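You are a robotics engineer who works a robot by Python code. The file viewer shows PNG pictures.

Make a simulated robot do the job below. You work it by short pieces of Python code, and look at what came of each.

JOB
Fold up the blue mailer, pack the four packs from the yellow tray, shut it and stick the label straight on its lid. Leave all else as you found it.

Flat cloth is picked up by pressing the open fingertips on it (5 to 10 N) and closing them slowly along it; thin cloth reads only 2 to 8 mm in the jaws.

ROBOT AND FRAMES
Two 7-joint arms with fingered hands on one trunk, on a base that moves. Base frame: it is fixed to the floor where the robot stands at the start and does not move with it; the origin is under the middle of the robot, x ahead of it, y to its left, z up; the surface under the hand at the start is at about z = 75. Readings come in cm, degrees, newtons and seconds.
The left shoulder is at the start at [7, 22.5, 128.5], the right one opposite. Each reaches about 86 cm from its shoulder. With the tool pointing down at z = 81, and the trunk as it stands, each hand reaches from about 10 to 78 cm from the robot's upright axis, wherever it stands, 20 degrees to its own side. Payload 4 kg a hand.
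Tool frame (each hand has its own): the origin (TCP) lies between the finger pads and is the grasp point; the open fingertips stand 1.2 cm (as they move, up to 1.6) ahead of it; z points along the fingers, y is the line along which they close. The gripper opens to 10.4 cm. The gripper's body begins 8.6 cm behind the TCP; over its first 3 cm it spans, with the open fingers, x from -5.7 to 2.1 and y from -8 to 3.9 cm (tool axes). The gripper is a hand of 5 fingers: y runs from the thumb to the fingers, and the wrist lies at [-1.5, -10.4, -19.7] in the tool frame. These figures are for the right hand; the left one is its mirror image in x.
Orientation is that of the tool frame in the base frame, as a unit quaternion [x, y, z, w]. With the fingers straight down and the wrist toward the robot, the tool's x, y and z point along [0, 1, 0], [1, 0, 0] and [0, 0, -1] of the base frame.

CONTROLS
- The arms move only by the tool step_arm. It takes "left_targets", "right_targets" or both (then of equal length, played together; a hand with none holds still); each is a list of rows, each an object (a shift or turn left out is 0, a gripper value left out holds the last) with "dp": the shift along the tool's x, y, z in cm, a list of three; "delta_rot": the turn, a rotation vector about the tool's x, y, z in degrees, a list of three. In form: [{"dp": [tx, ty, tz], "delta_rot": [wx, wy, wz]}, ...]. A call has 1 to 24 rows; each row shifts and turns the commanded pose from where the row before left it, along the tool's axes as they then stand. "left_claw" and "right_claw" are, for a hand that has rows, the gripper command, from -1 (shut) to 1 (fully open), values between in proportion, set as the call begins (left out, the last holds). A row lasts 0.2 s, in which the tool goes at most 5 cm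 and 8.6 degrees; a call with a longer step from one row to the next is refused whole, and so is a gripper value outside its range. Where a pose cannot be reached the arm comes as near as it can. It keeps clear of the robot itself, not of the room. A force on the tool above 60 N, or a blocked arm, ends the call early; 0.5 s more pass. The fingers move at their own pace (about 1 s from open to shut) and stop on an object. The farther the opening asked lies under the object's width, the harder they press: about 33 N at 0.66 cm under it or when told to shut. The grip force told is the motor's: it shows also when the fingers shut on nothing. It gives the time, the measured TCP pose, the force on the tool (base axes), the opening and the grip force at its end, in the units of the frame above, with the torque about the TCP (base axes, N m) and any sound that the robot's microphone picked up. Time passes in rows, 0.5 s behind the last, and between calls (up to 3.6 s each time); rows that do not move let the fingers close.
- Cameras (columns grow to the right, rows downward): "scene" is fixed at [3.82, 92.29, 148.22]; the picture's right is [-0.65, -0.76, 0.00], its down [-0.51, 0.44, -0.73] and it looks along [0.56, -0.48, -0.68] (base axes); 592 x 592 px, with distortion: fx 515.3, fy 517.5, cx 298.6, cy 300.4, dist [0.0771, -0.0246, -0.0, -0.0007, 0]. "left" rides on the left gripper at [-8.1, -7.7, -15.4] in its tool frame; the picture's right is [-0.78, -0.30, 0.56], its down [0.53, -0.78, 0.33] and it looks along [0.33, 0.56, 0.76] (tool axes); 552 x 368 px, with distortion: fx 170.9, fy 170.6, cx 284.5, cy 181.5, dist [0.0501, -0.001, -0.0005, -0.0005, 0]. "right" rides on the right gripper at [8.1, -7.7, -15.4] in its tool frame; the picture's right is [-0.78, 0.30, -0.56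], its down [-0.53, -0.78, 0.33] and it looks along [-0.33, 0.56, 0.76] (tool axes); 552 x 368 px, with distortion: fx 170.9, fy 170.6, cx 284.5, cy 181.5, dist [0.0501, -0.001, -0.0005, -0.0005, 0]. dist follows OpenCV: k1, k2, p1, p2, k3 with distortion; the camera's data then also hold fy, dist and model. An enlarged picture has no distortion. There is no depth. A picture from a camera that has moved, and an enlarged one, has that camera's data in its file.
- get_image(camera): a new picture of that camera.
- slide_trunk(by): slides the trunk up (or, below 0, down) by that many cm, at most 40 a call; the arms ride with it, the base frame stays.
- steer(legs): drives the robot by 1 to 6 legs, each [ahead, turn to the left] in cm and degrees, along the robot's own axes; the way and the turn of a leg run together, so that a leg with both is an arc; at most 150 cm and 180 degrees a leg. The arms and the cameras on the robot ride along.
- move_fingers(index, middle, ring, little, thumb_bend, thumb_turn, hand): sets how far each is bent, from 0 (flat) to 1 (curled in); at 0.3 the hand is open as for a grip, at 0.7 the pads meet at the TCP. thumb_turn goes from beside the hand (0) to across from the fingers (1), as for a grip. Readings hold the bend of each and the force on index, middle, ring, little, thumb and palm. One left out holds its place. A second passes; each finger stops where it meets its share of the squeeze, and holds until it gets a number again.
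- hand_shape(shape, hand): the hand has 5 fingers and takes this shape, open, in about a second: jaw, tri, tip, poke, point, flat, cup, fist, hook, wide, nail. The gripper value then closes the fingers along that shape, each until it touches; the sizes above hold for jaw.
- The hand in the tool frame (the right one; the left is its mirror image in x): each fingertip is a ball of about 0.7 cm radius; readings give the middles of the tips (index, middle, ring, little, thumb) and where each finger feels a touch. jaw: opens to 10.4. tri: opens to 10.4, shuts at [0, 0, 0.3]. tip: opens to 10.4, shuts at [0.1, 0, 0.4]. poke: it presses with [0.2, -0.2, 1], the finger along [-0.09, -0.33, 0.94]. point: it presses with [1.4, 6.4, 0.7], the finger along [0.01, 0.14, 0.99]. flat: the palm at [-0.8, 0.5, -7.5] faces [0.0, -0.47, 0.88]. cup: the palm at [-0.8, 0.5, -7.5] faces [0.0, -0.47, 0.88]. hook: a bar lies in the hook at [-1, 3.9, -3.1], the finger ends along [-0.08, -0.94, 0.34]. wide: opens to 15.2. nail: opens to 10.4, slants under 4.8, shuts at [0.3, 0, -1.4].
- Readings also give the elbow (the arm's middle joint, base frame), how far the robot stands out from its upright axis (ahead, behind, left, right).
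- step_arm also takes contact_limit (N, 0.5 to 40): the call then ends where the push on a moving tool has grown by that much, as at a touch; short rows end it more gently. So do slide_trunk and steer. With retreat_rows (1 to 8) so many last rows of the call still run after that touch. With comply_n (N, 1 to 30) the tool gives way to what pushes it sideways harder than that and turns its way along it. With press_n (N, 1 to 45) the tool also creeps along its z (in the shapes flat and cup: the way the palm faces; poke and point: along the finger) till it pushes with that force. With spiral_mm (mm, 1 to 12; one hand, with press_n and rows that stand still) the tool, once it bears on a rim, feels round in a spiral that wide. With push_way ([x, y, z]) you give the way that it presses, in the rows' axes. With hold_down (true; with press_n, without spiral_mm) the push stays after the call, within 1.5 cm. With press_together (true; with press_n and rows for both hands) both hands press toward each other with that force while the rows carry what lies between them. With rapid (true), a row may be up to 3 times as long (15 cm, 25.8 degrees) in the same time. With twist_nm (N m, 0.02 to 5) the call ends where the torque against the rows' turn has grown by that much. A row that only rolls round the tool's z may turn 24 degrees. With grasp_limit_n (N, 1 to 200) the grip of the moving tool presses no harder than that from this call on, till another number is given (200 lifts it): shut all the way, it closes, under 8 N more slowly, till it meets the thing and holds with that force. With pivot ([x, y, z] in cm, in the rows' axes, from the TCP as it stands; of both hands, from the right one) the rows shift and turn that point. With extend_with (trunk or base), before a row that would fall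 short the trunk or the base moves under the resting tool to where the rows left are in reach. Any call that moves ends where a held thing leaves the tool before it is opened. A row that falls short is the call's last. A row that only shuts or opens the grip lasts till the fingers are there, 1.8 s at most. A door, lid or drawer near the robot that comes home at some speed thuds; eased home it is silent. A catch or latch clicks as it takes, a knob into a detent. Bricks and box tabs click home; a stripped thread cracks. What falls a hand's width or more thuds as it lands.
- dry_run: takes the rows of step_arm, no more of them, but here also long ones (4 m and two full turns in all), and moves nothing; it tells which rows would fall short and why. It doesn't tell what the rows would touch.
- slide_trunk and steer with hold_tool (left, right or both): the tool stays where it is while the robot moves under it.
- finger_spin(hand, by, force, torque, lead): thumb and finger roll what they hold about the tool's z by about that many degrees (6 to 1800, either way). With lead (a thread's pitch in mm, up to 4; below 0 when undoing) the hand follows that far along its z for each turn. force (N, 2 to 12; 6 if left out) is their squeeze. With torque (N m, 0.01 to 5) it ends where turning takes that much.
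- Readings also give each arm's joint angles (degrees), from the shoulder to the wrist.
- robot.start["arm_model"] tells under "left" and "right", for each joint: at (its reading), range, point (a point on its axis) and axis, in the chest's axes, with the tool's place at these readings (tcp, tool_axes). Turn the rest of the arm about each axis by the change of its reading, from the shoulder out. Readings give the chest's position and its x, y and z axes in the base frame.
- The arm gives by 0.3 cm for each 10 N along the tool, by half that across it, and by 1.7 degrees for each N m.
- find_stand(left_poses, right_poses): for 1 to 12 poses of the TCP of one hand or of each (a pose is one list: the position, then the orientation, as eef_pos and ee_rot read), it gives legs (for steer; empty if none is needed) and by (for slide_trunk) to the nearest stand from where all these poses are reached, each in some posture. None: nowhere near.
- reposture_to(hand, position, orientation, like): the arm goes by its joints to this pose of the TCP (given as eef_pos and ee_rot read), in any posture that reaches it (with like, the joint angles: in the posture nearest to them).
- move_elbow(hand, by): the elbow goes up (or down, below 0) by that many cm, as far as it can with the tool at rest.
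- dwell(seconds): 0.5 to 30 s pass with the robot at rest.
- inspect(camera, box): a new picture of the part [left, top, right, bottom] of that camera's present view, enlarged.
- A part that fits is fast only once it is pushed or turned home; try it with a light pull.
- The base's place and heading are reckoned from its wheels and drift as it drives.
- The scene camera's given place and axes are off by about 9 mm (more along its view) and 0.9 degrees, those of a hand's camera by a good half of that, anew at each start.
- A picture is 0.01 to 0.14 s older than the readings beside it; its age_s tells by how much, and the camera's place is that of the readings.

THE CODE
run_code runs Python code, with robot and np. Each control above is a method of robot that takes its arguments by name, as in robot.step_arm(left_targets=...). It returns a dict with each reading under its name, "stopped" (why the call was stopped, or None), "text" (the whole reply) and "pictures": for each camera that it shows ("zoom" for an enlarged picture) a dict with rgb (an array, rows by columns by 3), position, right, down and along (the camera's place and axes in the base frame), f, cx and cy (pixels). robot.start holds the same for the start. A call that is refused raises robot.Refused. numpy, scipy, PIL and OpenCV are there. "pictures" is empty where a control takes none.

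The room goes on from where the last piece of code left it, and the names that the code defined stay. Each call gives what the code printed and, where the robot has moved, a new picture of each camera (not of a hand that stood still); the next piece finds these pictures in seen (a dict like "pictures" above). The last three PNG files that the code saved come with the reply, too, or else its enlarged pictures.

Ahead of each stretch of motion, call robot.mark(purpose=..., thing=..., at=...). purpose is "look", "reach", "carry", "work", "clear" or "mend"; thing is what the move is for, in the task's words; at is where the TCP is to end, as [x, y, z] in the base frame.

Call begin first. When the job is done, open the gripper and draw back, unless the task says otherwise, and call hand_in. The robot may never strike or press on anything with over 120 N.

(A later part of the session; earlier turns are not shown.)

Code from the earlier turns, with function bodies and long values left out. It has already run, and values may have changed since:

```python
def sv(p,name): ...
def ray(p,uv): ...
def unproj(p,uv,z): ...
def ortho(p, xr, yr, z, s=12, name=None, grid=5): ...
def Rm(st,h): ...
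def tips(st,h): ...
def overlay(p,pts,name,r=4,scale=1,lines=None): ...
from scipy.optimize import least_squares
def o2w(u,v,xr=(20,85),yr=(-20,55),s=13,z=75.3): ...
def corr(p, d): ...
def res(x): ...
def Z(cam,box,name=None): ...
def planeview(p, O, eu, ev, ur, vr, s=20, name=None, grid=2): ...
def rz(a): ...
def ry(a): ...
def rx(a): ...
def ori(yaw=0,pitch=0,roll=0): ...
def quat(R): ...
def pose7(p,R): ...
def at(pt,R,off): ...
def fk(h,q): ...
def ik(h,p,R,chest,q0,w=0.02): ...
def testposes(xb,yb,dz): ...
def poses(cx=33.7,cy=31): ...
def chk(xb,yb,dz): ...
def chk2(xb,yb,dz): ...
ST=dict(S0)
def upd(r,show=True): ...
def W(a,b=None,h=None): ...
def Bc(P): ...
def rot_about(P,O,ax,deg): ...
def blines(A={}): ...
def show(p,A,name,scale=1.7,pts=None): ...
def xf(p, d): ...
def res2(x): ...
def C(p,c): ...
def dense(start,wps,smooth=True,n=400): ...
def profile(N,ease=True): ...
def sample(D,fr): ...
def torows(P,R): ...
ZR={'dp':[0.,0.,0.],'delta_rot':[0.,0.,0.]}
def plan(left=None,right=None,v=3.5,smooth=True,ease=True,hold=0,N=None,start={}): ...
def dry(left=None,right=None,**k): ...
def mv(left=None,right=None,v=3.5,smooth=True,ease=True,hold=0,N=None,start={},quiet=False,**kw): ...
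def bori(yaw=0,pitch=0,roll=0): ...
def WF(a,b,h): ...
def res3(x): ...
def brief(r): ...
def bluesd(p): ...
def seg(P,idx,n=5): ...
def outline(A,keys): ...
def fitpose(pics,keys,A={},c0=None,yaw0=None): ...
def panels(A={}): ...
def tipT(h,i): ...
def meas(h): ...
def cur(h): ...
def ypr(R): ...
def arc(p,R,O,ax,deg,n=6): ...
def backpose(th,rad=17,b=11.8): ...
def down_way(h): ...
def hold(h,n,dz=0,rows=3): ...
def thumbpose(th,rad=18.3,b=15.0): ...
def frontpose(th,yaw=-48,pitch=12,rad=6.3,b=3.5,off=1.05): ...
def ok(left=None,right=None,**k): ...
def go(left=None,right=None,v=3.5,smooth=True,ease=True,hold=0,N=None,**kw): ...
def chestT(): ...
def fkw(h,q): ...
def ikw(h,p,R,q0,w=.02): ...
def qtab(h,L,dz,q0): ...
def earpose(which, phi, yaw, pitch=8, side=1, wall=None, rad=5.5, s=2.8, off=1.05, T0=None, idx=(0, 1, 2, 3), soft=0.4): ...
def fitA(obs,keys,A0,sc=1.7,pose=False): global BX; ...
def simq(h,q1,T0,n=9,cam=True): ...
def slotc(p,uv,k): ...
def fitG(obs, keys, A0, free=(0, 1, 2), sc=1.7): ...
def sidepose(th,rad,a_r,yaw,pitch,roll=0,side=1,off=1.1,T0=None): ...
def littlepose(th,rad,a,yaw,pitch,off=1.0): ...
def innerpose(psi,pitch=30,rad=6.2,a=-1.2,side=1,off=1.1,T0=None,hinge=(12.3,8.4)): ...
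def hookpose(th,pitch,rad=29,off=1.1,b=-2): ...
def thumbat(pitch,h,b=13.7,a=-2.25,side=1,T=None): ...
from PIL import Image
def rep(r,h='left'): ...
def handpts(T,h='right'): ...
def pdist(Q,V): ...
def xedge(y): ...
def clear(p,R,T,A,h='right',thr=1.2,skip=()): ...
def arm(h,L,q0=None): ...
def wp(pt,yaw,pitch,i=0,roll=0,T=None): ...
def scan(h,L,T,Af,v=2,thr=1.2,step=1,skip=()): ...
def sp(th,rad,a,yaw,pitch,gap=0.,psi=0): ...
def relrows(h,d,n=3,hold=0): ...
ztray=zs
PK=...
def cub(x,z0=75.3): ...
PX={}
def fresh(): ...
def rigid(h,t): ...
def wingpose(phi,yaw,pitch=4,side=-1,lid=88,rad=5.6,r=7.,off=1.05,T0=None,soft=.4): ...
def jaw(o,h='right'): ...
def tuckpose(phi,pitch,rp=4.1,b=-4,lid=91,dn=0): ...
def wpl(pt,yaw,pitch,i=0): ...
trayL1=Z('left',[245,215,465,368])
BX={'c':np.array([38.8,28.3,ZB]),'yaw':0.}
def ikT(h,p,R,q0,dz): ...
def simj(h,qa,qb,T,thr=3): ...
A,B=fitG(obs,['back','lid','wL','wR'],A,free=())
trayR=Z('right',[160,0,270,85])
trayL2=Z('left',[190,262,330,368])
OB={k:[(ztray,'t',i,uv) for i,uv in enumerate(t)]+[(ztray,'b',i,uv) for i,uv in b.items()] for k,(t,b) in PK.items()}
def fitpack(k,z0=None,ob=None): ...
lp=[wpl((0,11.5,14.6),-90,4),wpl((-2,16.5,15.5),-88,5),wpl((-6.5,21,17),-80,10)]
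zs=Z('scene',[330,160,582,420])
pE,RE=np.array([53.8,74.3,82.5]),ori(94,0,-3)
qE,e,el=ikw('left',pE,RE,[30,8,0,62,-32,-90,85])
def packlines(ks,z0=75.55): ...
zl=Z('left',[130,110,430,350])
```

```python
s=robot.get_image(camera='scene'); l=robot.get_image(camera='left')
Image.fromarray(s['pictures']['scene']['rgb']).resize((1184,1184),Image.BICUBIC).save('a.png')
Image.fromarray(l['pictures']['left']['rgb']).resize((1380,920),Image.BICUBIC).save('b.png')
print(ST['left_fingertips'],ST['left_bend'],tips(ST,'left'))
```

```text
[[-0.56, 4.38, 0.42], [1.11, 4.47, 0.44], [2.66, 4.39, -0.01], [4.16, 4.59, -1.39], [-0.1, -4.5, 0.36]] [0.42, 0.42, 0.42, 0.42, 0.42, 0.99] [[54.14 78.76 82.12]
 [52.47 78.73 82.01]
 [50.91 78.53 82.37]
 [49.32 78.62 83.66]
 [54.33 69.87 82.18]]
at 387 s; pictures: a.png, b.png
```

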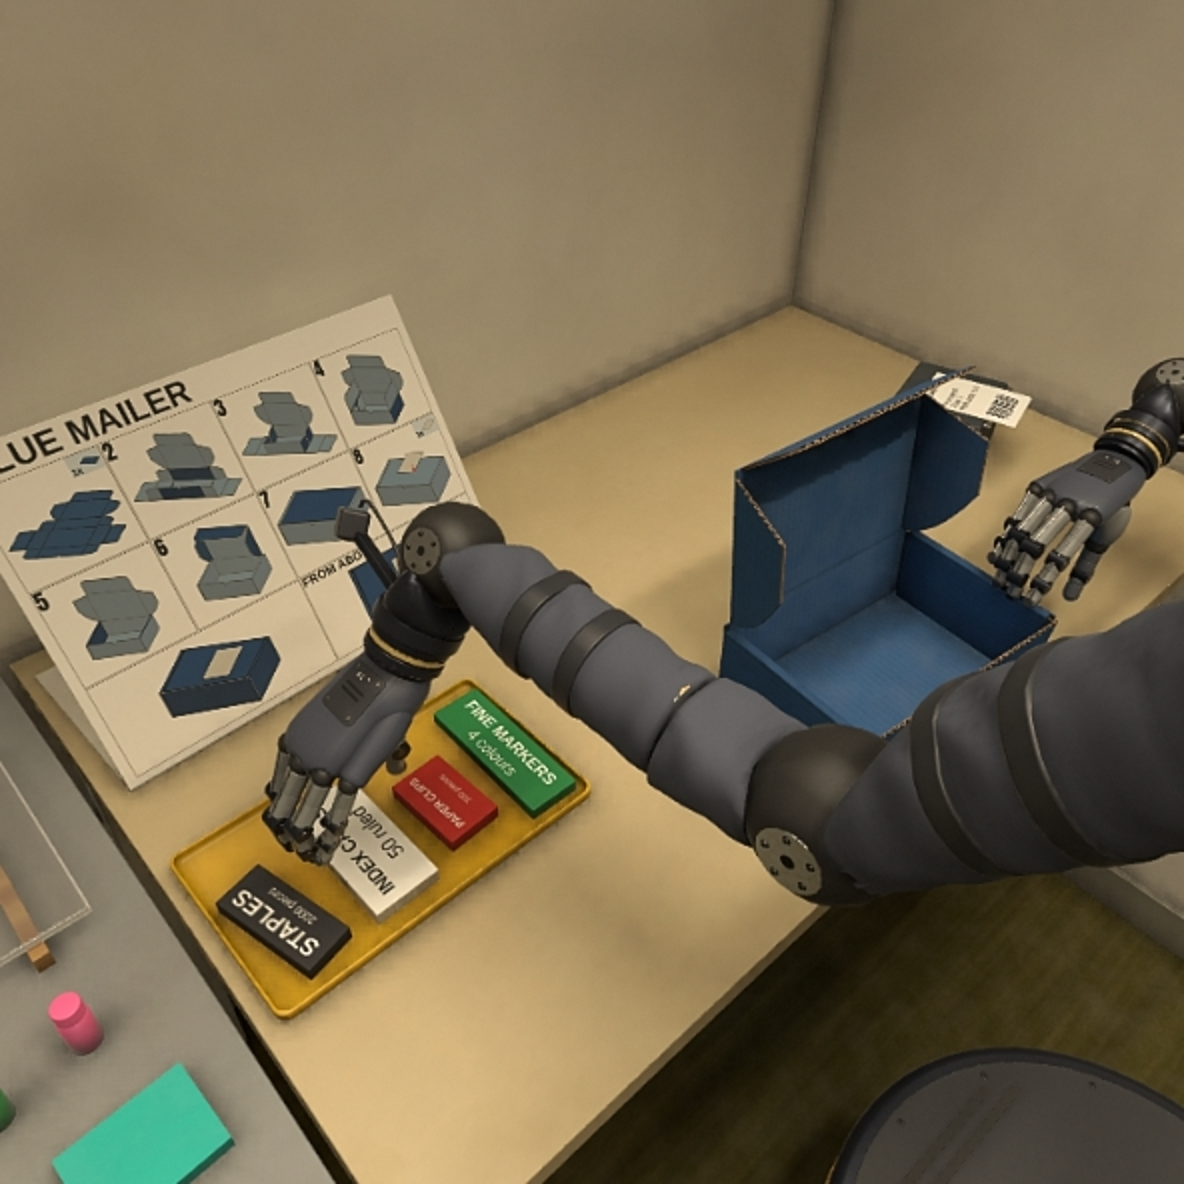

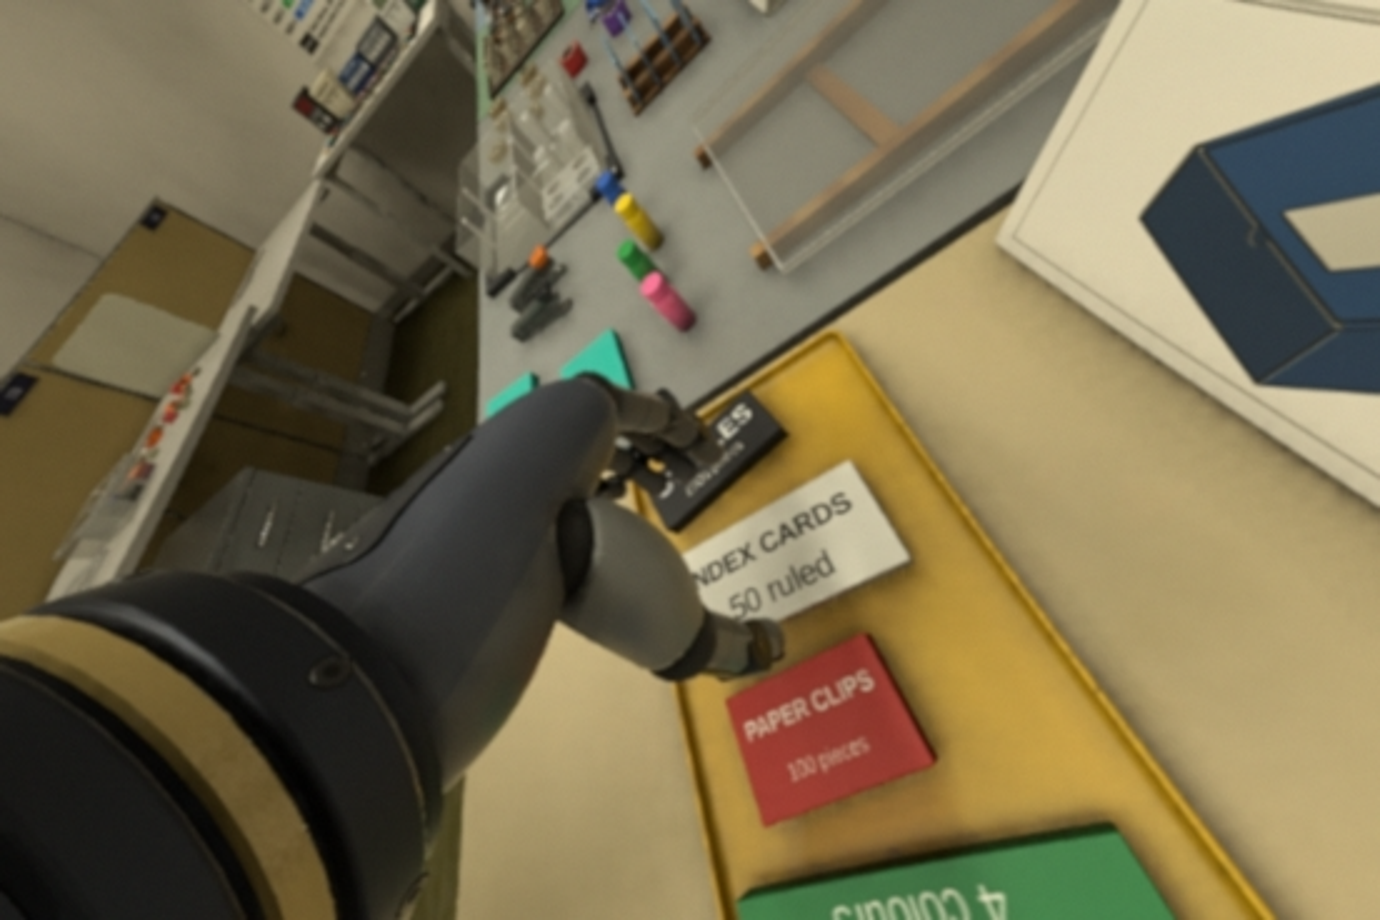

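```python
robot.mark(purpose='reach',thing='index cards',at=[53.75,74.42,76.8])
R=ori(94,0,-3)
r=go(left=[(np.array([53.75,74.42,79.0]),R),(np.array([53.75,74.42,76.55]),R)],v=1.0,left_claw=-0.10,contact_limit=3)
print(r['text'][:1500]); print(tips(ST,'left'))
zl=Z('left',[170,110,400,340],'a.png')
zs=Z('scene',[90,340,250,500],'b.png')
```

```text
* left_touch [None, [1.49, 4.18, 1.19], None, None, None]
  * right_still pressing with 22
  * right_touch [[0.66, 4.94, 0.82], [-1.22, 5.1, 0.73], [-2.82, 4.97, 0.5], None, None]
l p [53.69, 74.38, 76.68] F [0.0, 0.1, 1.6] M [0.05, 0.02, -0.03] w 6.82 ff [0.0, 1.8, 0.0, 0.1, 0.0, 0.1] el [21.88, 59.57, 102.15]
r p [33.38, 10.21, 81.77] F [-0.5, 2.1, 22.7] M [1.03, -0.21, 0.05] w 8.85 ff [3.6, 17.8, 0.7, 0.1, 0.0, 0.0] el [5.81, -7.72, 100.99]
clock: 390.2
left_eef_pos: [53.69, 74.38, 76.68]
left_ee_rot: [-0.032, 0.999, 0.004, 0.026]
left_ft_force: [0.0, 0.1, 1.6]
left_moment: [0.05, 0.02, -0.03]
left_gripper_width: 6.82
left_finger_force: 0.1
left_shape: wide
left_bend: [0.44, 0.44, 0.43, 0.44, 0.44, 0.99]
left_finger forces: [0.0, 1.8, 0.0, 0.1, 0.0, 0.1]
left_fingertips: [[-0.66, 4.07, 0.34], [1.12, 4.09, 0.4], [2.65, 4.12, -0.07], [4.17, 4.32, -1.36], [0.05, -4.25, 0.27]]
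left_touch: [-, [1.49, 4.18, 1.19], -, -, -]
left_joint angles: [33.0, 5.8, 2.5, 49.2, -34.4, -79.5, 93.3]
left_elbow: [21.88, 59.57, 102.15]
right_eef_pos: [33.38, 10.21, 81.77]
right_ee_rot: [0.004, 0.973, 0.228, -0.04]
right_ft_force: [-0.5, 2.1, 22.7]
right_still pressing with: 22
right_moment: [1.03, -0.21, 0.05]
right_gripper_width: 8.85
right_finger_force: 0.0
right_shape: wide
right_bend: [0.36, 0.35, 0.35, 0.37, 0.35, 0.98]
right_finger forces: [3.6, 17.8, 0.7, 0.1, 0.0, 0.0]
right_fingertips: [[0.63, 5.15, 0.32], [-1.07, 5.15, 0.28], [-2.81, 5.3, 0.05], [-4.19, 5.07, -1.62], [-0.03, -5.31, 0.27]]
right_touch: [[0.66, 4.94, 0.82], [-1.22, 5.1, 0.73], [-2.82, 4.97, 0.5], -, -]
right_joint angles: [-1.0, 34.2, -4.6, 83.3, 98.1, -87.0, -93.5]
right_elbow: [5.81, -7.72, 100.99]
left joints allow a turn about the tool's z of: [150.0, -20.0]
trunk travel left (down, up): [-78.1, 15.9]
robot x, y, heading: [-4.37, 32.82, 1.5]
stands out: [61.1, 27.0, 46.8, 47.9]
chest position: [-4.19, 32.96, 128.54]
chest axes: [[0.9995, 0.0306, 0.0019], [-
[[54.1  78.49 76.4 ]
 [52.33 78.39 76.25]
 [50.78 78.32 76.64]
 [49.19 78.41 77.85]
 [53.93 70.14 76.38]]
at 390 s; pictures: scene, left, a.png, b.png
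```

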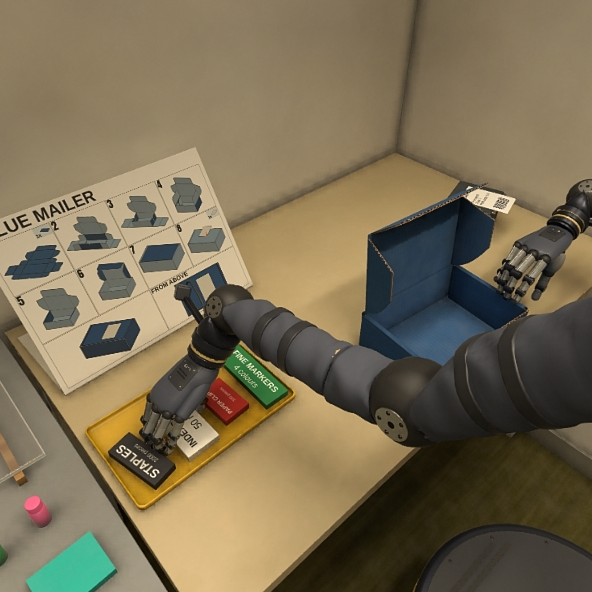

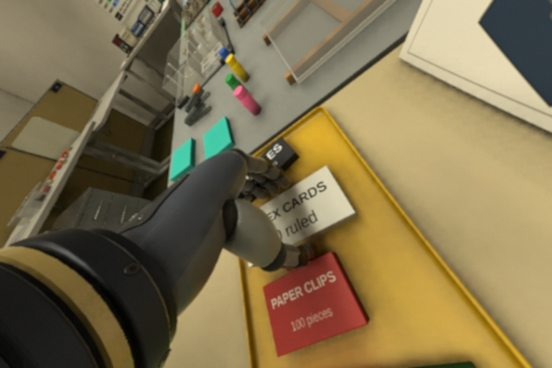

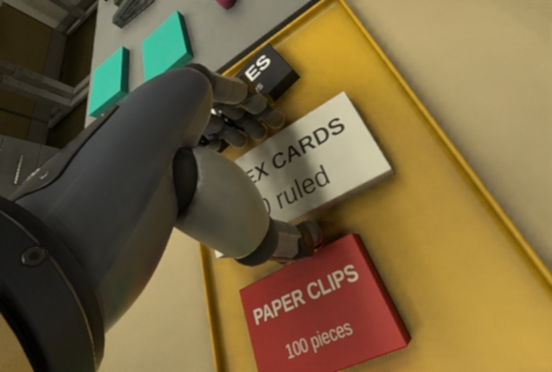

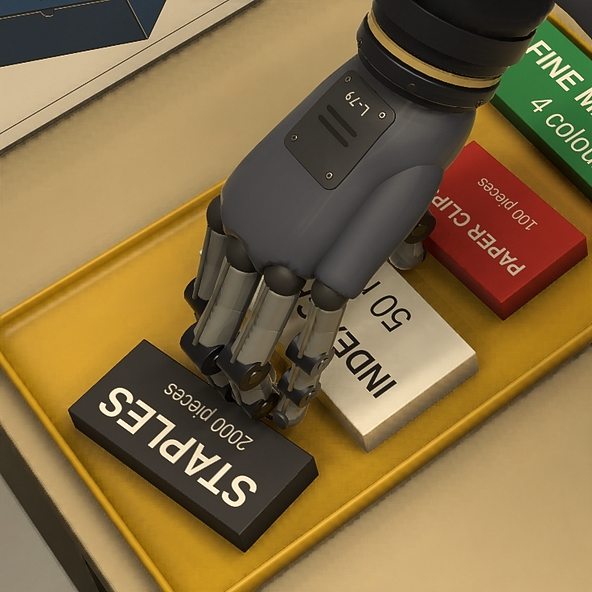

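```python
p,R=cur('left');print(p)
r=mv(left=[(np.array([p[0],p[1],76.76]),R)],N=1,hold=4,left_claw=-0.5,grasp_limit_n=14)
print(ST['left_finger forces'],ST['left_touch'],ST['left_gripper_width'],ST['left_finger_force']); print(tips(ST,'left'))
zl=Z('left',[170,110,400,340],'a.png')
zs=Z('scene',[90,340,250,500],'b.png')
```

```text
[53.71 74.48 76.5 ]
  * left_mean force [-0.12, 0.11, 0.13]
  * left_touch [[-0.58, 2.81, 0.4], [1.11, 2.84, 0.4], [2.65, 2.73, 0.15], None, [-0.07, -2.88, 0.36]]
  * right_mean force [-0.61, 0.99, 22.46]
  * right_still pressing with 22
  * right_touch [[0.57, 4.93, 0.8], [-1.09, 4.97, 0.71], [-2.74, 4.99, 0.51], None, None]
l p [53.78, 74.4, 76.8] F [0.3, 0.9, 0.0] M [0.01, 0.02, 0.0] w 5.12 ff [7.1, 4.9, 1.6, 0.1, 13.4, 0.1] el [21.88, 59.57, 102.15]
r p [33.41, 10.22, 81.8] F [-1.0, 1.7, 22.4] M [1.08, -0.22, 0.08] w 9.0 ff [5.3, 16.5, 1.0, 0.0, 0.1, 0.1] el [5.87, -7.66, 101.05]
[7.1, 4.9, 1.6, 0.1, 13.4, 0.1] [[-0.58, 2.81, 0.4], [1.11, 2.84, 0.4], [2.65, 2.73, 0.15], None, [-0.07, -2.88, 0.36]] 5.12 14.2
[[54.17 77.88 76.38]
 [52.44 77.64 76.36]
 [50.69 77.55 76.57]
 [49.37 77.11 77.89]
 [54.07 71.01 76.47]]
at 392 s; pictures: scene, left, a.png, b.png
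```

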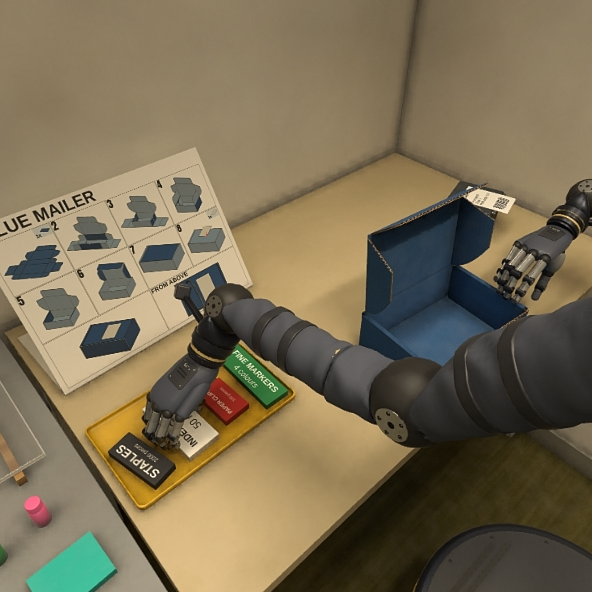

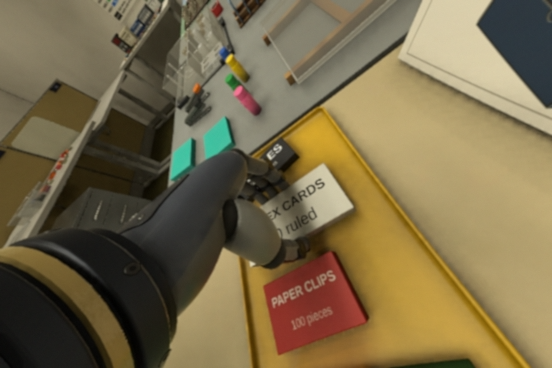

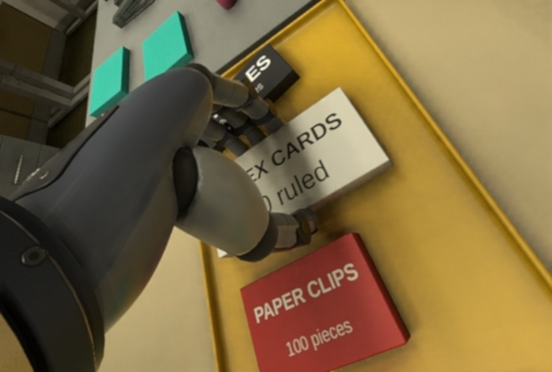

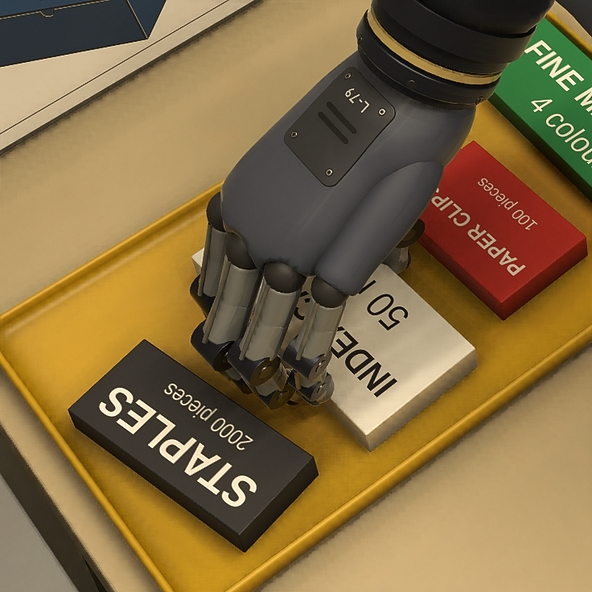

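```python
def packpts(L,Wd,x0,zt,zb):
    return np.array([[x0+x,y,z] for x in np.linspace(-L/2,L/2,9) for y in(-Wd/2,0,Wd/2) for z in(zt,zb)])
def other(h):
    p,R=meas(h);P,N=handpts(np.array(ST[h+'_fingertips']),h);return np.c_[p+P[:,:3]@R.T,P[:,3]],N
def scan2(h,L,T,Af,PP=None,v=2,thr=1.2,start={},skip=('bottom','floor','base')):
    rows,paths=plan(**{h:L},v=v,start=start);P,Rr=paths[h];n=len(P);O,ON=other('right' if h=='left' else 'left');HP,HN=handpts(T,h)
    for i in range(n):
        Ri=Rr[i] if isinstance(Rr[i],np.ndarray) else Rr[i].as_matrix();Ai=Af(i/(n-1)) if callable(Af) else Af
        c=clear(P[i],Ri,T,Ai,h,thr,skip)
        Wd=P[i]+HP[:,:3]@Ri.T;d=np.linalg.norm(Wd[:,None]-O[None,:,:3],axis=2)-HP[:,3][:,None]-O[None,:,3];k=np.unravel_index(d.argmin(),d.shape)
        if d.min()<4:c['hand']=(HN[k[0]],ON[k[1]],round(float(d.min()),1))
        if PP is not None:
            Q=Bc(P[i]+PP@Ri.T)
            for kk,V in panels(Ai).items():
                if kk[0]=='s' or kk in skip: continue
                dd=pdist(Q,V).min()-.15
                if dd<thr:c['pack-'+kk]=round(float(dd),1)
        if c: print(i,'/',n-1,np.round(Bc(P[i]),1),c)
print(list(panels(A).keys()))
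p,R=meas('left');print(Bc(p))
T=np.array(ST['left_fingertips'])
PP=packpts(12.95,5.7,0.4,0,1.3)
def carry(p,yaw0,hb,a=0.3,b=-0.4):
    y1=BX['yaw']
    return [(p+[0,0,2.5],ori(yaw0,0,-3)),
            (np.array([p[0]-5,p[1]-8,84.]),ori(yaw0*.72,0,-3)),
            (W(-4.5,26,11.8),ori(yaw0*.2,0,-3)),
            (W(-5.8,15,11.8),bori(0,0,-3)),
            (W(-5.3,5,11.5),bori(0,0,-3)),
            (W(-2.2,b+.8,9.0),bori(0,0,-3)),
            (W(a,b,max(hb+1.5,4.5)),bori(0,0,-3)),
            (W(a,b,hb+.8),bori(0,0,-3))]
L=carry(p,94,1.4)
scan2('left',L,T,A,PP,thr=1.6)
arm('left',L)
rows,_=plan(left=L,v=4.5);print(len(rows['left_targets']))
```

```text
['floor', 'front', 'back', 'lid', 'tuck', 'efL', 'ebL', 'wL', 'oL', 'iL', 'sL-4', 'sL4', 'efR', 'ebR', 'wR', 'oR', 'iR', 'sR-4', 'sR4']
[12.67 47.92  1.5 ]
0 / 43 [12.6 47.9  1.5] {'table': ('f1', 0.6)}
1 / 43 [12.6 47.9  2.3] {'table': ('f1', 1.4)}
32 / 43 [-5.6 11.3 11.8] {'wL': ('f1', 1.5)}
35 / 43 [-5.3  5.4 11.5] {'pack-iL': 1.6}
36 / 43 [-4.9  3.5 11.2] {'pack-front': 1.5}
37 / 43 [-3.9  1.9 10.5] {'front': ('th', 1.5)}
43 / 43 [ 0.3 -0.4  2.2] {'table': ('f1', 1.3)}
  q [ 32   6   3  55 -34 -84  90] e 0.0 el [ 21.  60. 102.] wr [52. 64. 99.]
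  q [ 14   7  -6  92 -25 -90  69] e 0.0 el [12. 60. 97.] wr [ 42.  58. 104.]
  q [ -8  22 -23 128  -8 -84  49] e 0.0 el [-1. 67. 98.] wr [ 25.  52. 107.]
  q [ -3  18 -37 127  -8 -82  39] e 0.0 el [ 2. 65. 97.] wr [ 24.  45. 107.]
  q [  1   4 -48 117 -20 -85  42] e 0.0 el [ 4. 57. 96.] wr [ 24.  35. 106.]
  q [  5  -2 -49 103 -22 -80  45] e 0.0 el [ 7. 53. 96.] wr [ 27.  30. 104.]
  q [  8  -4 -48  92 -21 -72  48] e 0.0 el [ 8. 52. 96.] wr [29. 30. 99.]
  q [  8  -4 -49  88 -22 -68  50] e 0.0 el [ 8. 52. 96.] wr [29. 30. 97.]
20
at 392 s; pictures: scene
```

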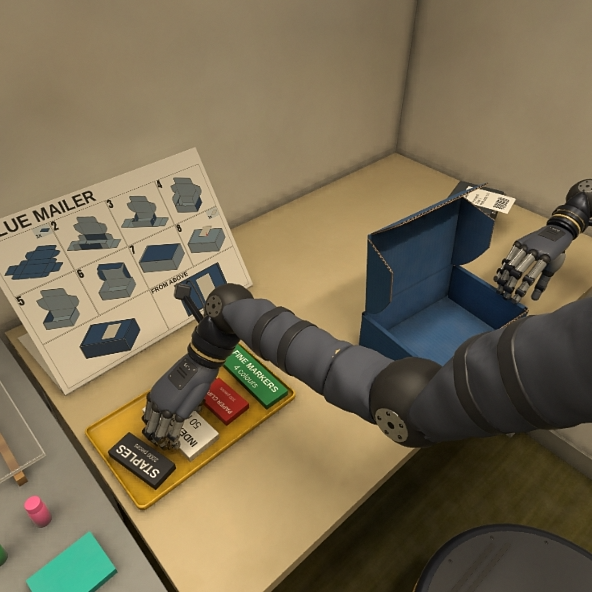

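```python
def carry(p,yaw0,hend,a=0.3,b=-0.4):
    return [(p+[0,0,2.5],ori(yaw0,0,-3)),
            (np.array([p[0]-5,p[1]-8,84.5]),ori(yaw0*.72,0,-3)),
            (W(-5.0,26,12.2),ori(yaw0*.2,0,-3)),
            (W(-6.4,15,12.3),bori(0,0,-3)),
            (W(-5.6,4.5,12.0),bori(0,0,-3)),
            (W(-2.0,b+.7,9.8),bori(0,0,-3)),
            (W(a,b,hend),bori(0,0,-3))]
p,R=cur('left')
L=carry(p,94,5.0)
scan2('left',L,T,A,PP,thr=1.8)
robot.mark(purpose='carry',thing='index cards',at=[float(x) for x in W(0.3,-0.4,1.4)])
r=go(left=L,v=3.9)
rep(r);print(ST['left_finger forces'],ST['left_touch'],ST['left_gripper_width'],Bc(meas('left')[0]))
zl=Z('left',[140,70,440,368],'a.png')
zs=Z('scene',[340,170,560,400],'b.png')
```

```text
0 / 42 [12.6 47.9  1.5] {'table': ('f1', 0.6)}
1 / 42 [12.6 47.9  2.3] {'table': ('f1', 1.4)}
42 / 42 [ 0.3 -0.4  5. ] {'back': ('f1', 1.7), 'lid': ('f1', 1.7)}
  * left_touch [[-0.56, 2.88, 0.42], [1.02, 2.81, 0.39], [2.74, 2.83, 0.0], None, [0.06, -2.95, 0.26]]
  * right_still pressing with 22
  * right_touch [[0.59, 4.87, 0.81], [-1.03, 5.01, 0.67], [-2.77, 4.94, 0.42], None, None]
l p [39.69, 26.7, 80.5] F [0.2, -0.5, -0.7] M [-0.04, 0.0, -0.01] w 5.07 ff [6.8, 4.7, 1.9, 0.0, 13.0, 0.1] el [10.96, 53.95, 97.09]
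r p [33.4, 10.22, 81.8] F [-0.2, 2.0, 22.4] M [1.06, -0.24, 0.0] w 8.99 ff [4.6, 17.1, 0.9, 0.0, 0.0, 0.0] el [5.71, -7.58, 101.4]
['clock: 396.6']
bend [0.5, 0.5, 0.51, 0.55, 0.5, 1.0] tips [[3.94, -0.94, 4.81], [3.79, 0.91, 4.7], [3.79, 2.53, 5.04], [3.51, 3.94, 6.26], [-2.82, -0.33, 4.93]]
[6.8, 4.7, 1.9, 0.0, 13.0, 0.1] [[-0.56, 2.88, 0.42], [1.02, 2.81, 0.39], [2.74, 2.83, 0.0], None, [0.06, -2.95, 0.26]] 5.07 [ 0.54 -0.31  5.2 ]
at 397 s; pictures: scene, left, a.png, b.png
```

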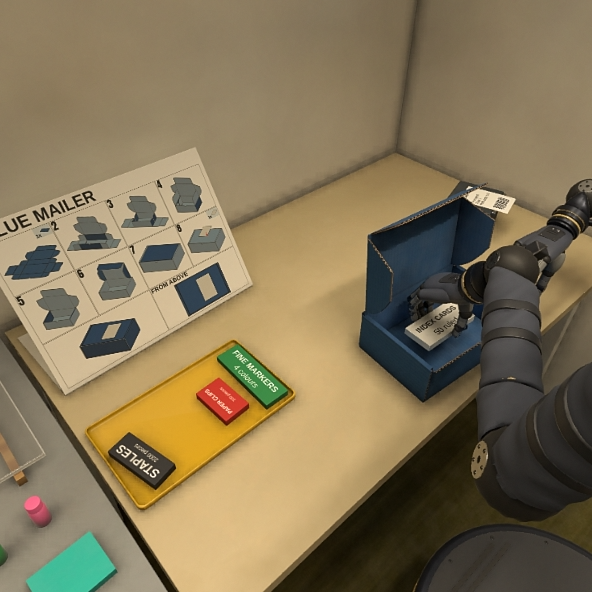

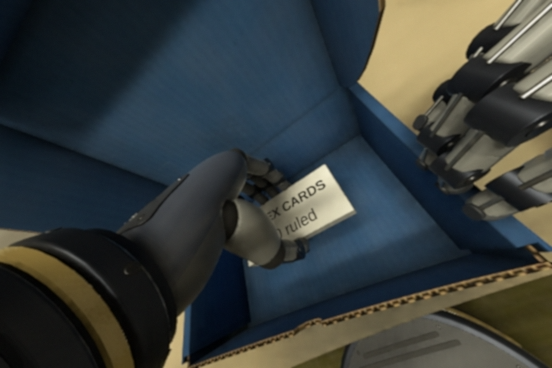

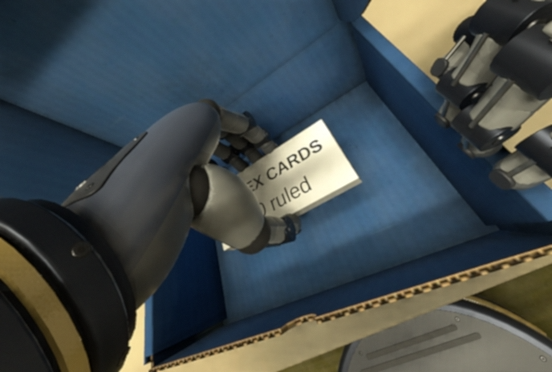

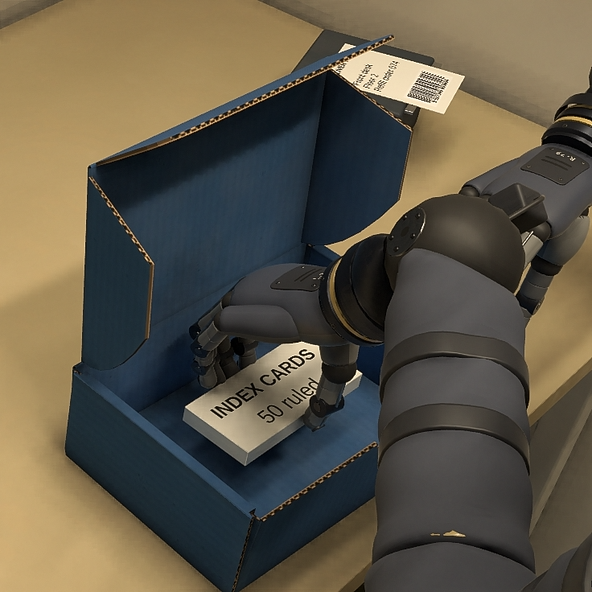

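```python
r=go(left=[(W(0.2,-0.4,0.9),bori(0,0,-3))],v=1.0,contact_limit=3)
rep(r);print(ST['left_finger forces'],ST['left_touch'],ST['left_gripper_width'],Bc(meas('left')[0]))
zs=Z('scene',[80,325,305,520]);overlay(zs,None,'b.png',scale=1.8,lines=packlines(['staples','clips','markers']))
```

```text
STOPPED stopped in row 6 (left hand): the force on the tool changed by as much as was asked; the commanded pose now lies on the row's line, as far along as the tool got
  * left_touch [[-0.55, 2.95, 0.37], [1.11, 2.81, 0.36], [2.76, 2.75, 0.06], None, [0.05, -2.93, 0.33]]
  * right_still pressing with 22
  * right_touch [[0.57, 4.88, 0.77], [-1.11, 4.94, 0.67], [-2.81, 4.92, 0.48], None, None]
  * stopped in row 6 (left hand) the force on the tool changed by as much as was asked; the commanded pose now lies on the row's line, as far along as the tool got
l p [39.36, 26.78, 76.61] F [0.1, 0.6, 0.0] M [0.02, -0.03, 0.01] w 5.06 ff [7.5, 4.9, 1.8, 0.1, 14.1, 0.0] el [10.59, 54.84, 96.72]
r p [33.41, 10.31, 81.91] F [-0.3, 1.8, 21.7] M [1.05, -0.25, 0.06] w 8.94 ff [4.4, 17.7, 0.6, 0.1, 0.0, 0.0] el [5.97, -7.58, 101.05]
['clock: 399.1', "stopped in row 6 (left hand): the force on the tool changed by as much as was asked; the commanded pose now lies on the row's line, as far along as the tool got"]
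bend [0.5, 0.5, 0.51, 0.55, 0.51, 1.0] tips [[3.61, -0.9, 0.93], [3.49, 0.74, 0.82], [3.48, 2.57, 1.16], [3.21, 3.98, 2.38], [-3.15, -0.24, 1.03]]
[7.5, 4.9, 1.8, 0.1, 14.1, 0.0] [[-0.55, 2.95, 0.37], [1.11, 2.81, 0.36], [2.76, 2.75, 0.06], None, [0.05, -2.93, 0.33]] 5.06 [ 0.21 -0.24  1.31]
at 399 s; pictures: scene, left, b.png
```

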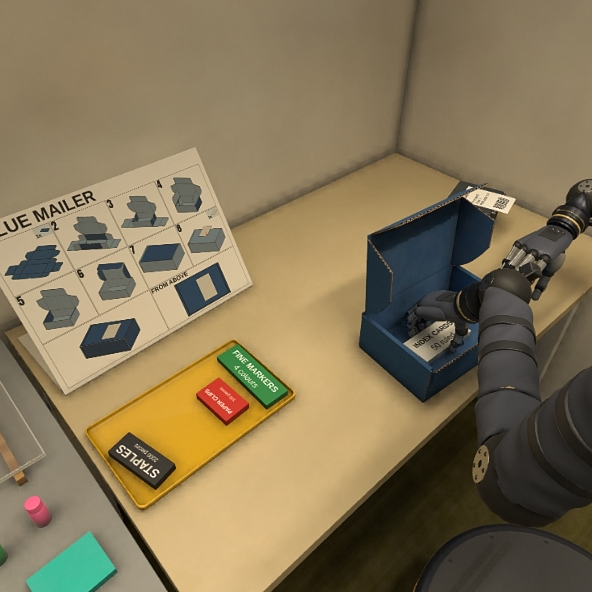

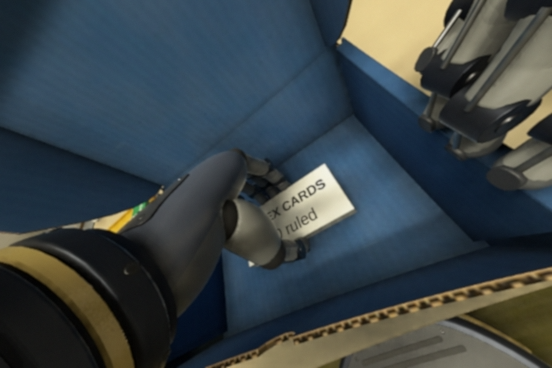

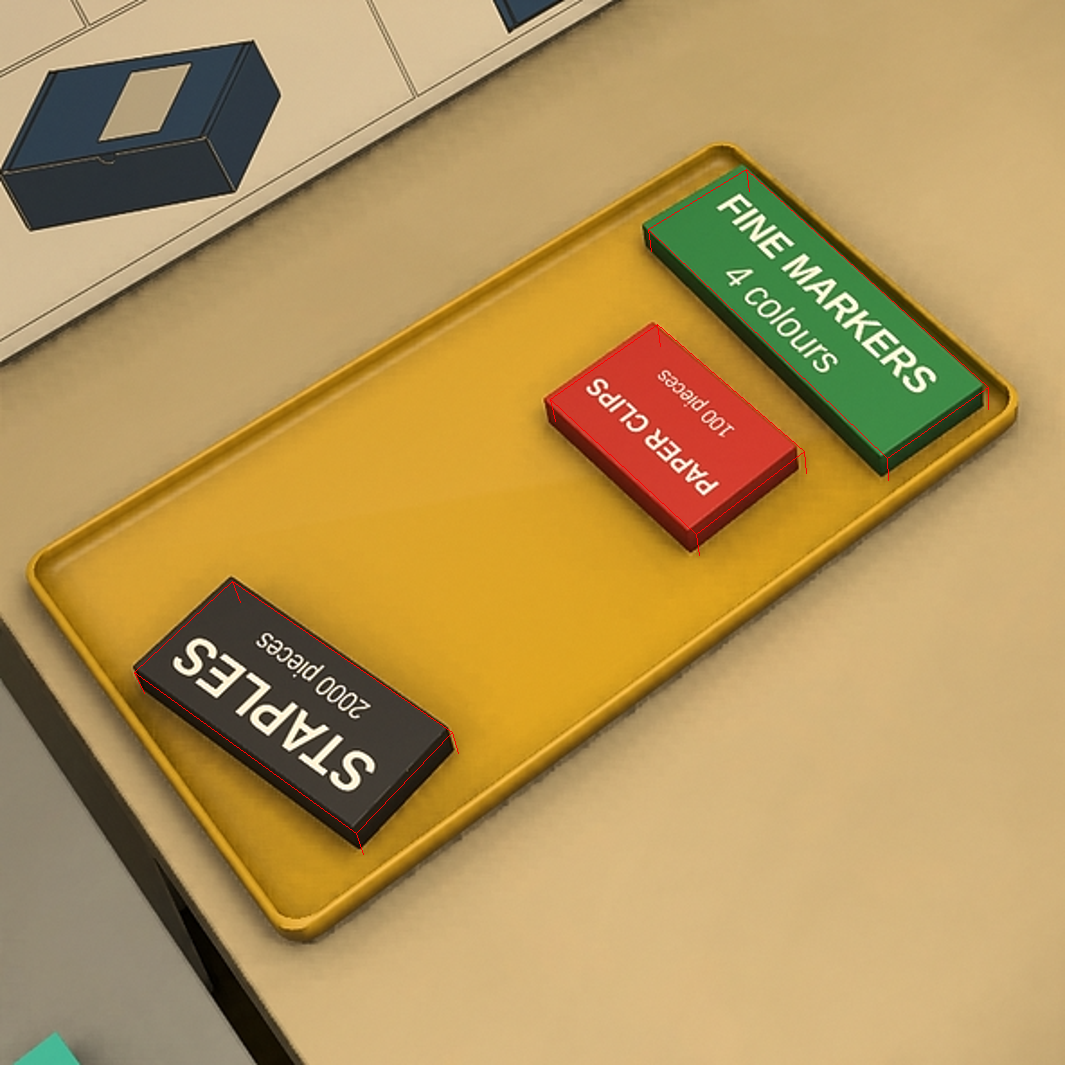

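```python
z1=Z('scene',[80,415,190,525]);overlay(z1,None,'a.png',scale=1.8,lines=packlines(['staples']))
z2=Z('scene',[205,328,305,428]);overlay(z2,None,'b.png',scale=1.8,lines=packlines(['clips','markers']))
def up(p,uv,z,sc=1.8): return unproj(p,(np.array(uv,float)+.5)/sc-.5,z)
for z in(76.2,76.5):
    print(up(zs,[[35,582],[150,733],[280,915],[740,152],[880,272],[1012,392]],z))
print(cub(PX['staples'],75.5)[0]);print(cub(PX['markers'],75.5)[0]);print(cub(PX['clips'],75.5)[0])
```

```text
[[61.72 86.79 76.2 ]
 [53.88 86.2  76.2 ]
 [45.6  85.78 76.2 ]
 [63.25 56.99 76.2 ]
 [54.64 56.45 76.2 ]
 [47.   56.17 76.2 ]]
[[61.47 86.8  76.5 ]
 [53.67 86.23 76.5 ]
 [45.42 85.8  76.5 ]
 [63.   57.14 76.5 ]
 [54.43 56.59 76.5 ]
 [46.82 56.32 76.5 ]]
[[55.84 85.7  76.75]
 [57.04 81.69 76.75]
 [47.36 78.8  76.75]
 [46.16 82.81 76.75]]
[[61.57 62.33 76.75]
 [61.77 57.64 76.75]
 [47.33 57.01 76.75]
 [47.13 61.7  76.75]]
[[56.88 69.46 76.75]
 [57.38 64.61 76.75]
 [49.22 63.78 76.75]
 [48.72 68.63 76.75]]
at 399 s; pictures: a.png, b.png
```

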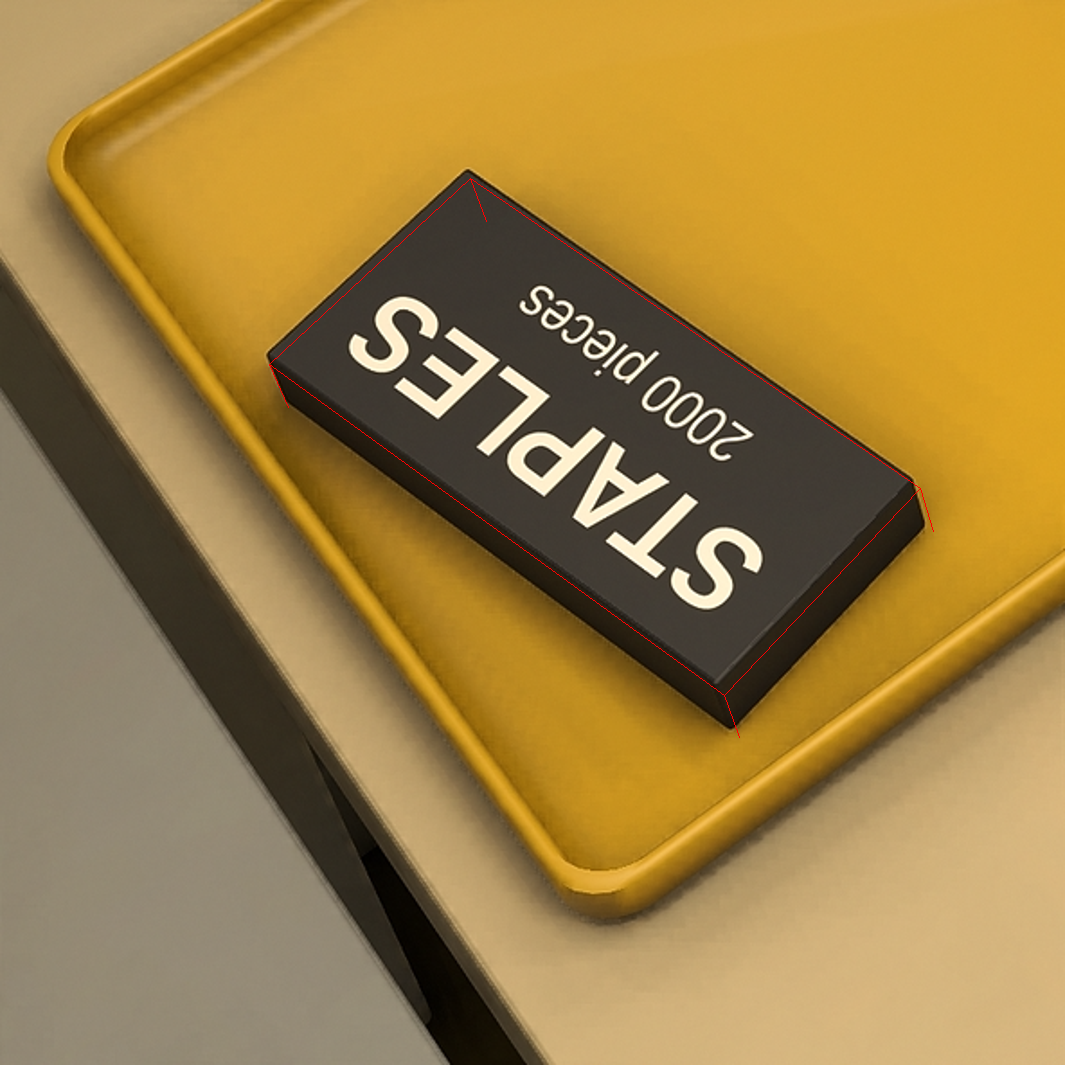

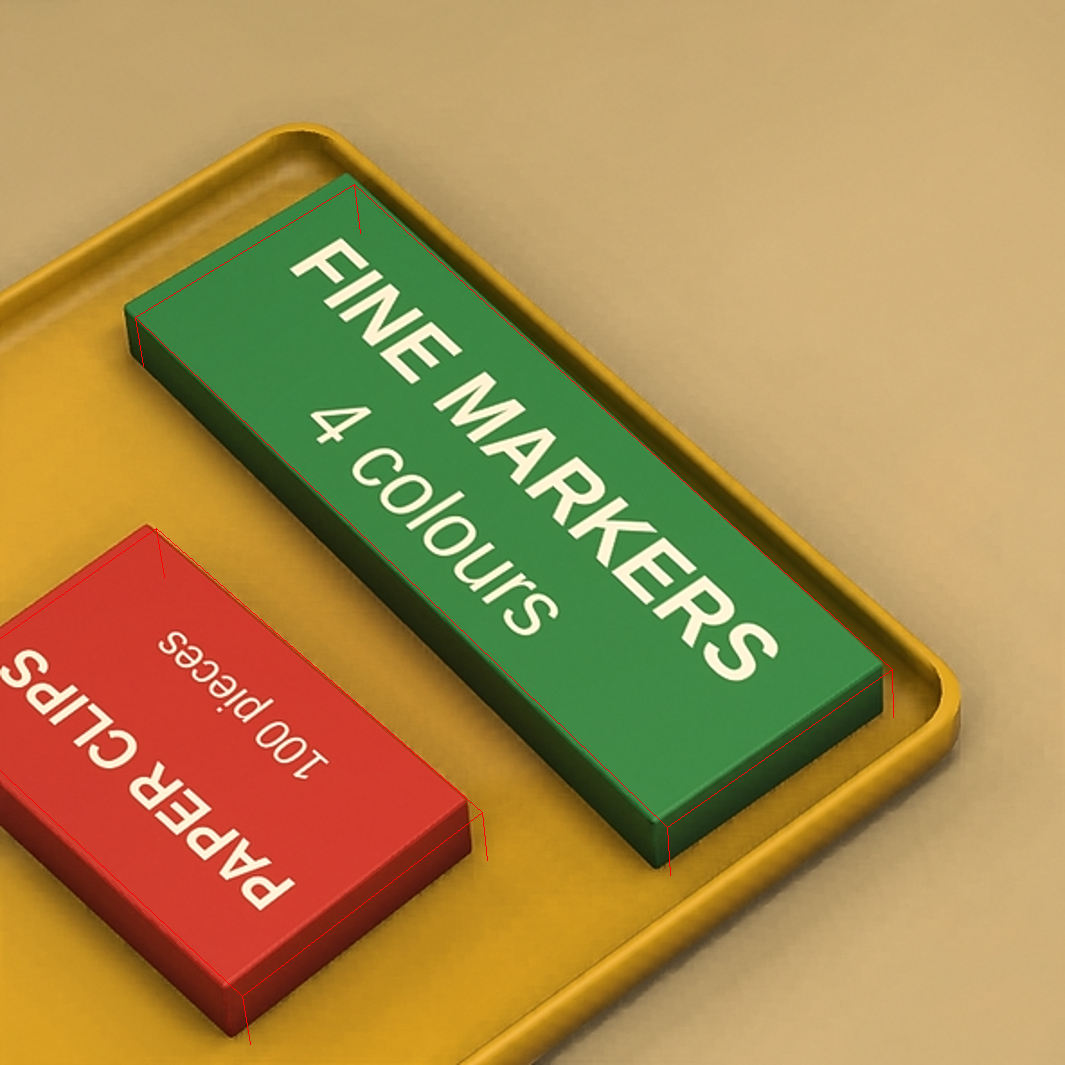

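```python
def gop(pre=0,check=True,quiet=False,left=None,right=None,v=3.5,N=None,hold=0,ease=True,start={},**kw):
    rows,_=plan(left,right,v,True,ease,hold,N,start)
    rows={k:[ZR]*pre+x for k,x in rows.items()};n=len(next(iter(rows.values())));assert n<=24,n
    if check:
        r=robot.dry_run(**rows);assert 'every row is in reach' in r['text'].split('\n')[0],r['text'].split('fingertips')[0]
    r=robot.step_arm(**rows,**kw);upd(r,not quiet);return r
cl=lambda o:2*o/15.2-1
def pk(k,u,n,z):
    x=PX[k];return np.array([x[0],x[1],0])+rz(x[2])@np.array([u,n,z])
def back(pend,yaw,h0):
    return [(W(0.2,-0.3,h0+2.5),bori(0,0,-3)),(W(-1.8,.3,max(9.6,h0+4.5)),bori(0,0,-3)),(W(-5.9,4.5,11.5),bori(0,0,-3)),(W(-6.9,15,11.8),bori(0,0,-3)),(W(-5.2,26,11.5),ori(yaw*.2,0,-3)),
      (np.array([pend[0]-4,pend[1]-8,84.]),ori(yaw*.78,0,-3)),(pend,ori(yaw,0,-3))]
pe=pk('staples',-0.5,-0.1,80.3)
L=back(pe,106.6,1.3)
scan2('left',L,jaw(6.3,'left'),A,thr=1.6);arm('left',L+[(pk('staples',-0.5,-0.85,76.75),ori(106.6,0,-3))])
robot.mark(purpose='reach',thing='staples',at=[float(x) for x in pk('staples',-0.5,-0.85,76.75)])
r=gop(pre=2,left=L,v=4.4,left_claw=cl(6.3))
zl=Z('left',[170,110,400,340]);overlay(zl,None,'a.png',scale=1.8,lines=packlines(['staples']))
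zs=Z('scene',[340,170,560,400],'b.png')
print(tips(ST,'left'),ST['left_joint angles'])
```

```text
0 / 47 [ 0.2 -0.3  1.3] {'front': ('th', 1.5), 'back': ('f1', 1.4), 'table': ('f1', 0.3)}
1 / 47 [ 0.2 -0.3  2. ] {'back': ('f1', 1.4), 'table': ('f1', 1.1)}
2 / 47 [ 0.2 -0.3  3.6] {'back': ('f1', 1.5)}
  q [ 13   0 -55  91 -17 -73  56] e 0.0 el [11. 55. 97.] wr [29. 30. 99.]
  q [ 12   1 -55 103 -17 -84  52] e 0.0 el [10. 55. 96.] wr [ 27.  30. 104.]
  q [  7   9 -55 117 -17 -88  51] e 0.0 el [ 7. 59. 96.] wr [ 23.  35. 106.]
  q [  2  26 -46 128  -6 -83  49] e 0.0 el [ 4. 69. 98.] wr [ 23.  45. 107.]
  q [ -4  30 -31 128  -7 -86  61] e 0.0 el [ 1. 71. 99.] wr [ 24.  52. 106.]
  q [ 17  22 -13  88 -12 -98  88] e 0.0 el [ 13.  68. 100.] wr [ 43.  64. 104.]
  q [ 34  20 -10  52 -15 -91 102] e 0.0 el [ 21.  67. 104.] wr [ 52.  71. 100.]
  q [ 36  17 -11  43 -17 -84 106] e 0.0 el [ 22.  66. 104.] wr [52. 71. 96.]
  * right_still pressing with 22
  * right_touch [[0.58, 4.81, 0.84], [-1.09, 4.91, 0.77], [-2.77, 4.98, 0.44], None, None]
l p [51.29, 81.88, 80.5] F [0.4, -0.2, -0.1] M [-0.04, 0.03, -0.01] w 6.48 ff [0.0, 0.0, 0.1, 0.0, 0.1, 0.0] el [21.47, 65.99, 103.43]
r p [33.42, 10.32, 81.92] F [-0.6, 1.9, 21.5] M [1.05, -0.19, 0.04] w 8.98 ff [5.4, 16.3, 0.4, 0.0, 0.0, 0.0] el [5.64, -7.63, 101.18]
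[[50.76 85.73 80.11]
 [49.11 85.28 79.98]
 [47.63 84.77 80.32]
 [46.08 84.64 81.45]
 [52.37 78.03 80.16]] [34.5, 17.5, -5.0, 52.2, -19.7, -90.3, 100.0]
at 405 s; pictures: scene, left, a.png, b.png
```

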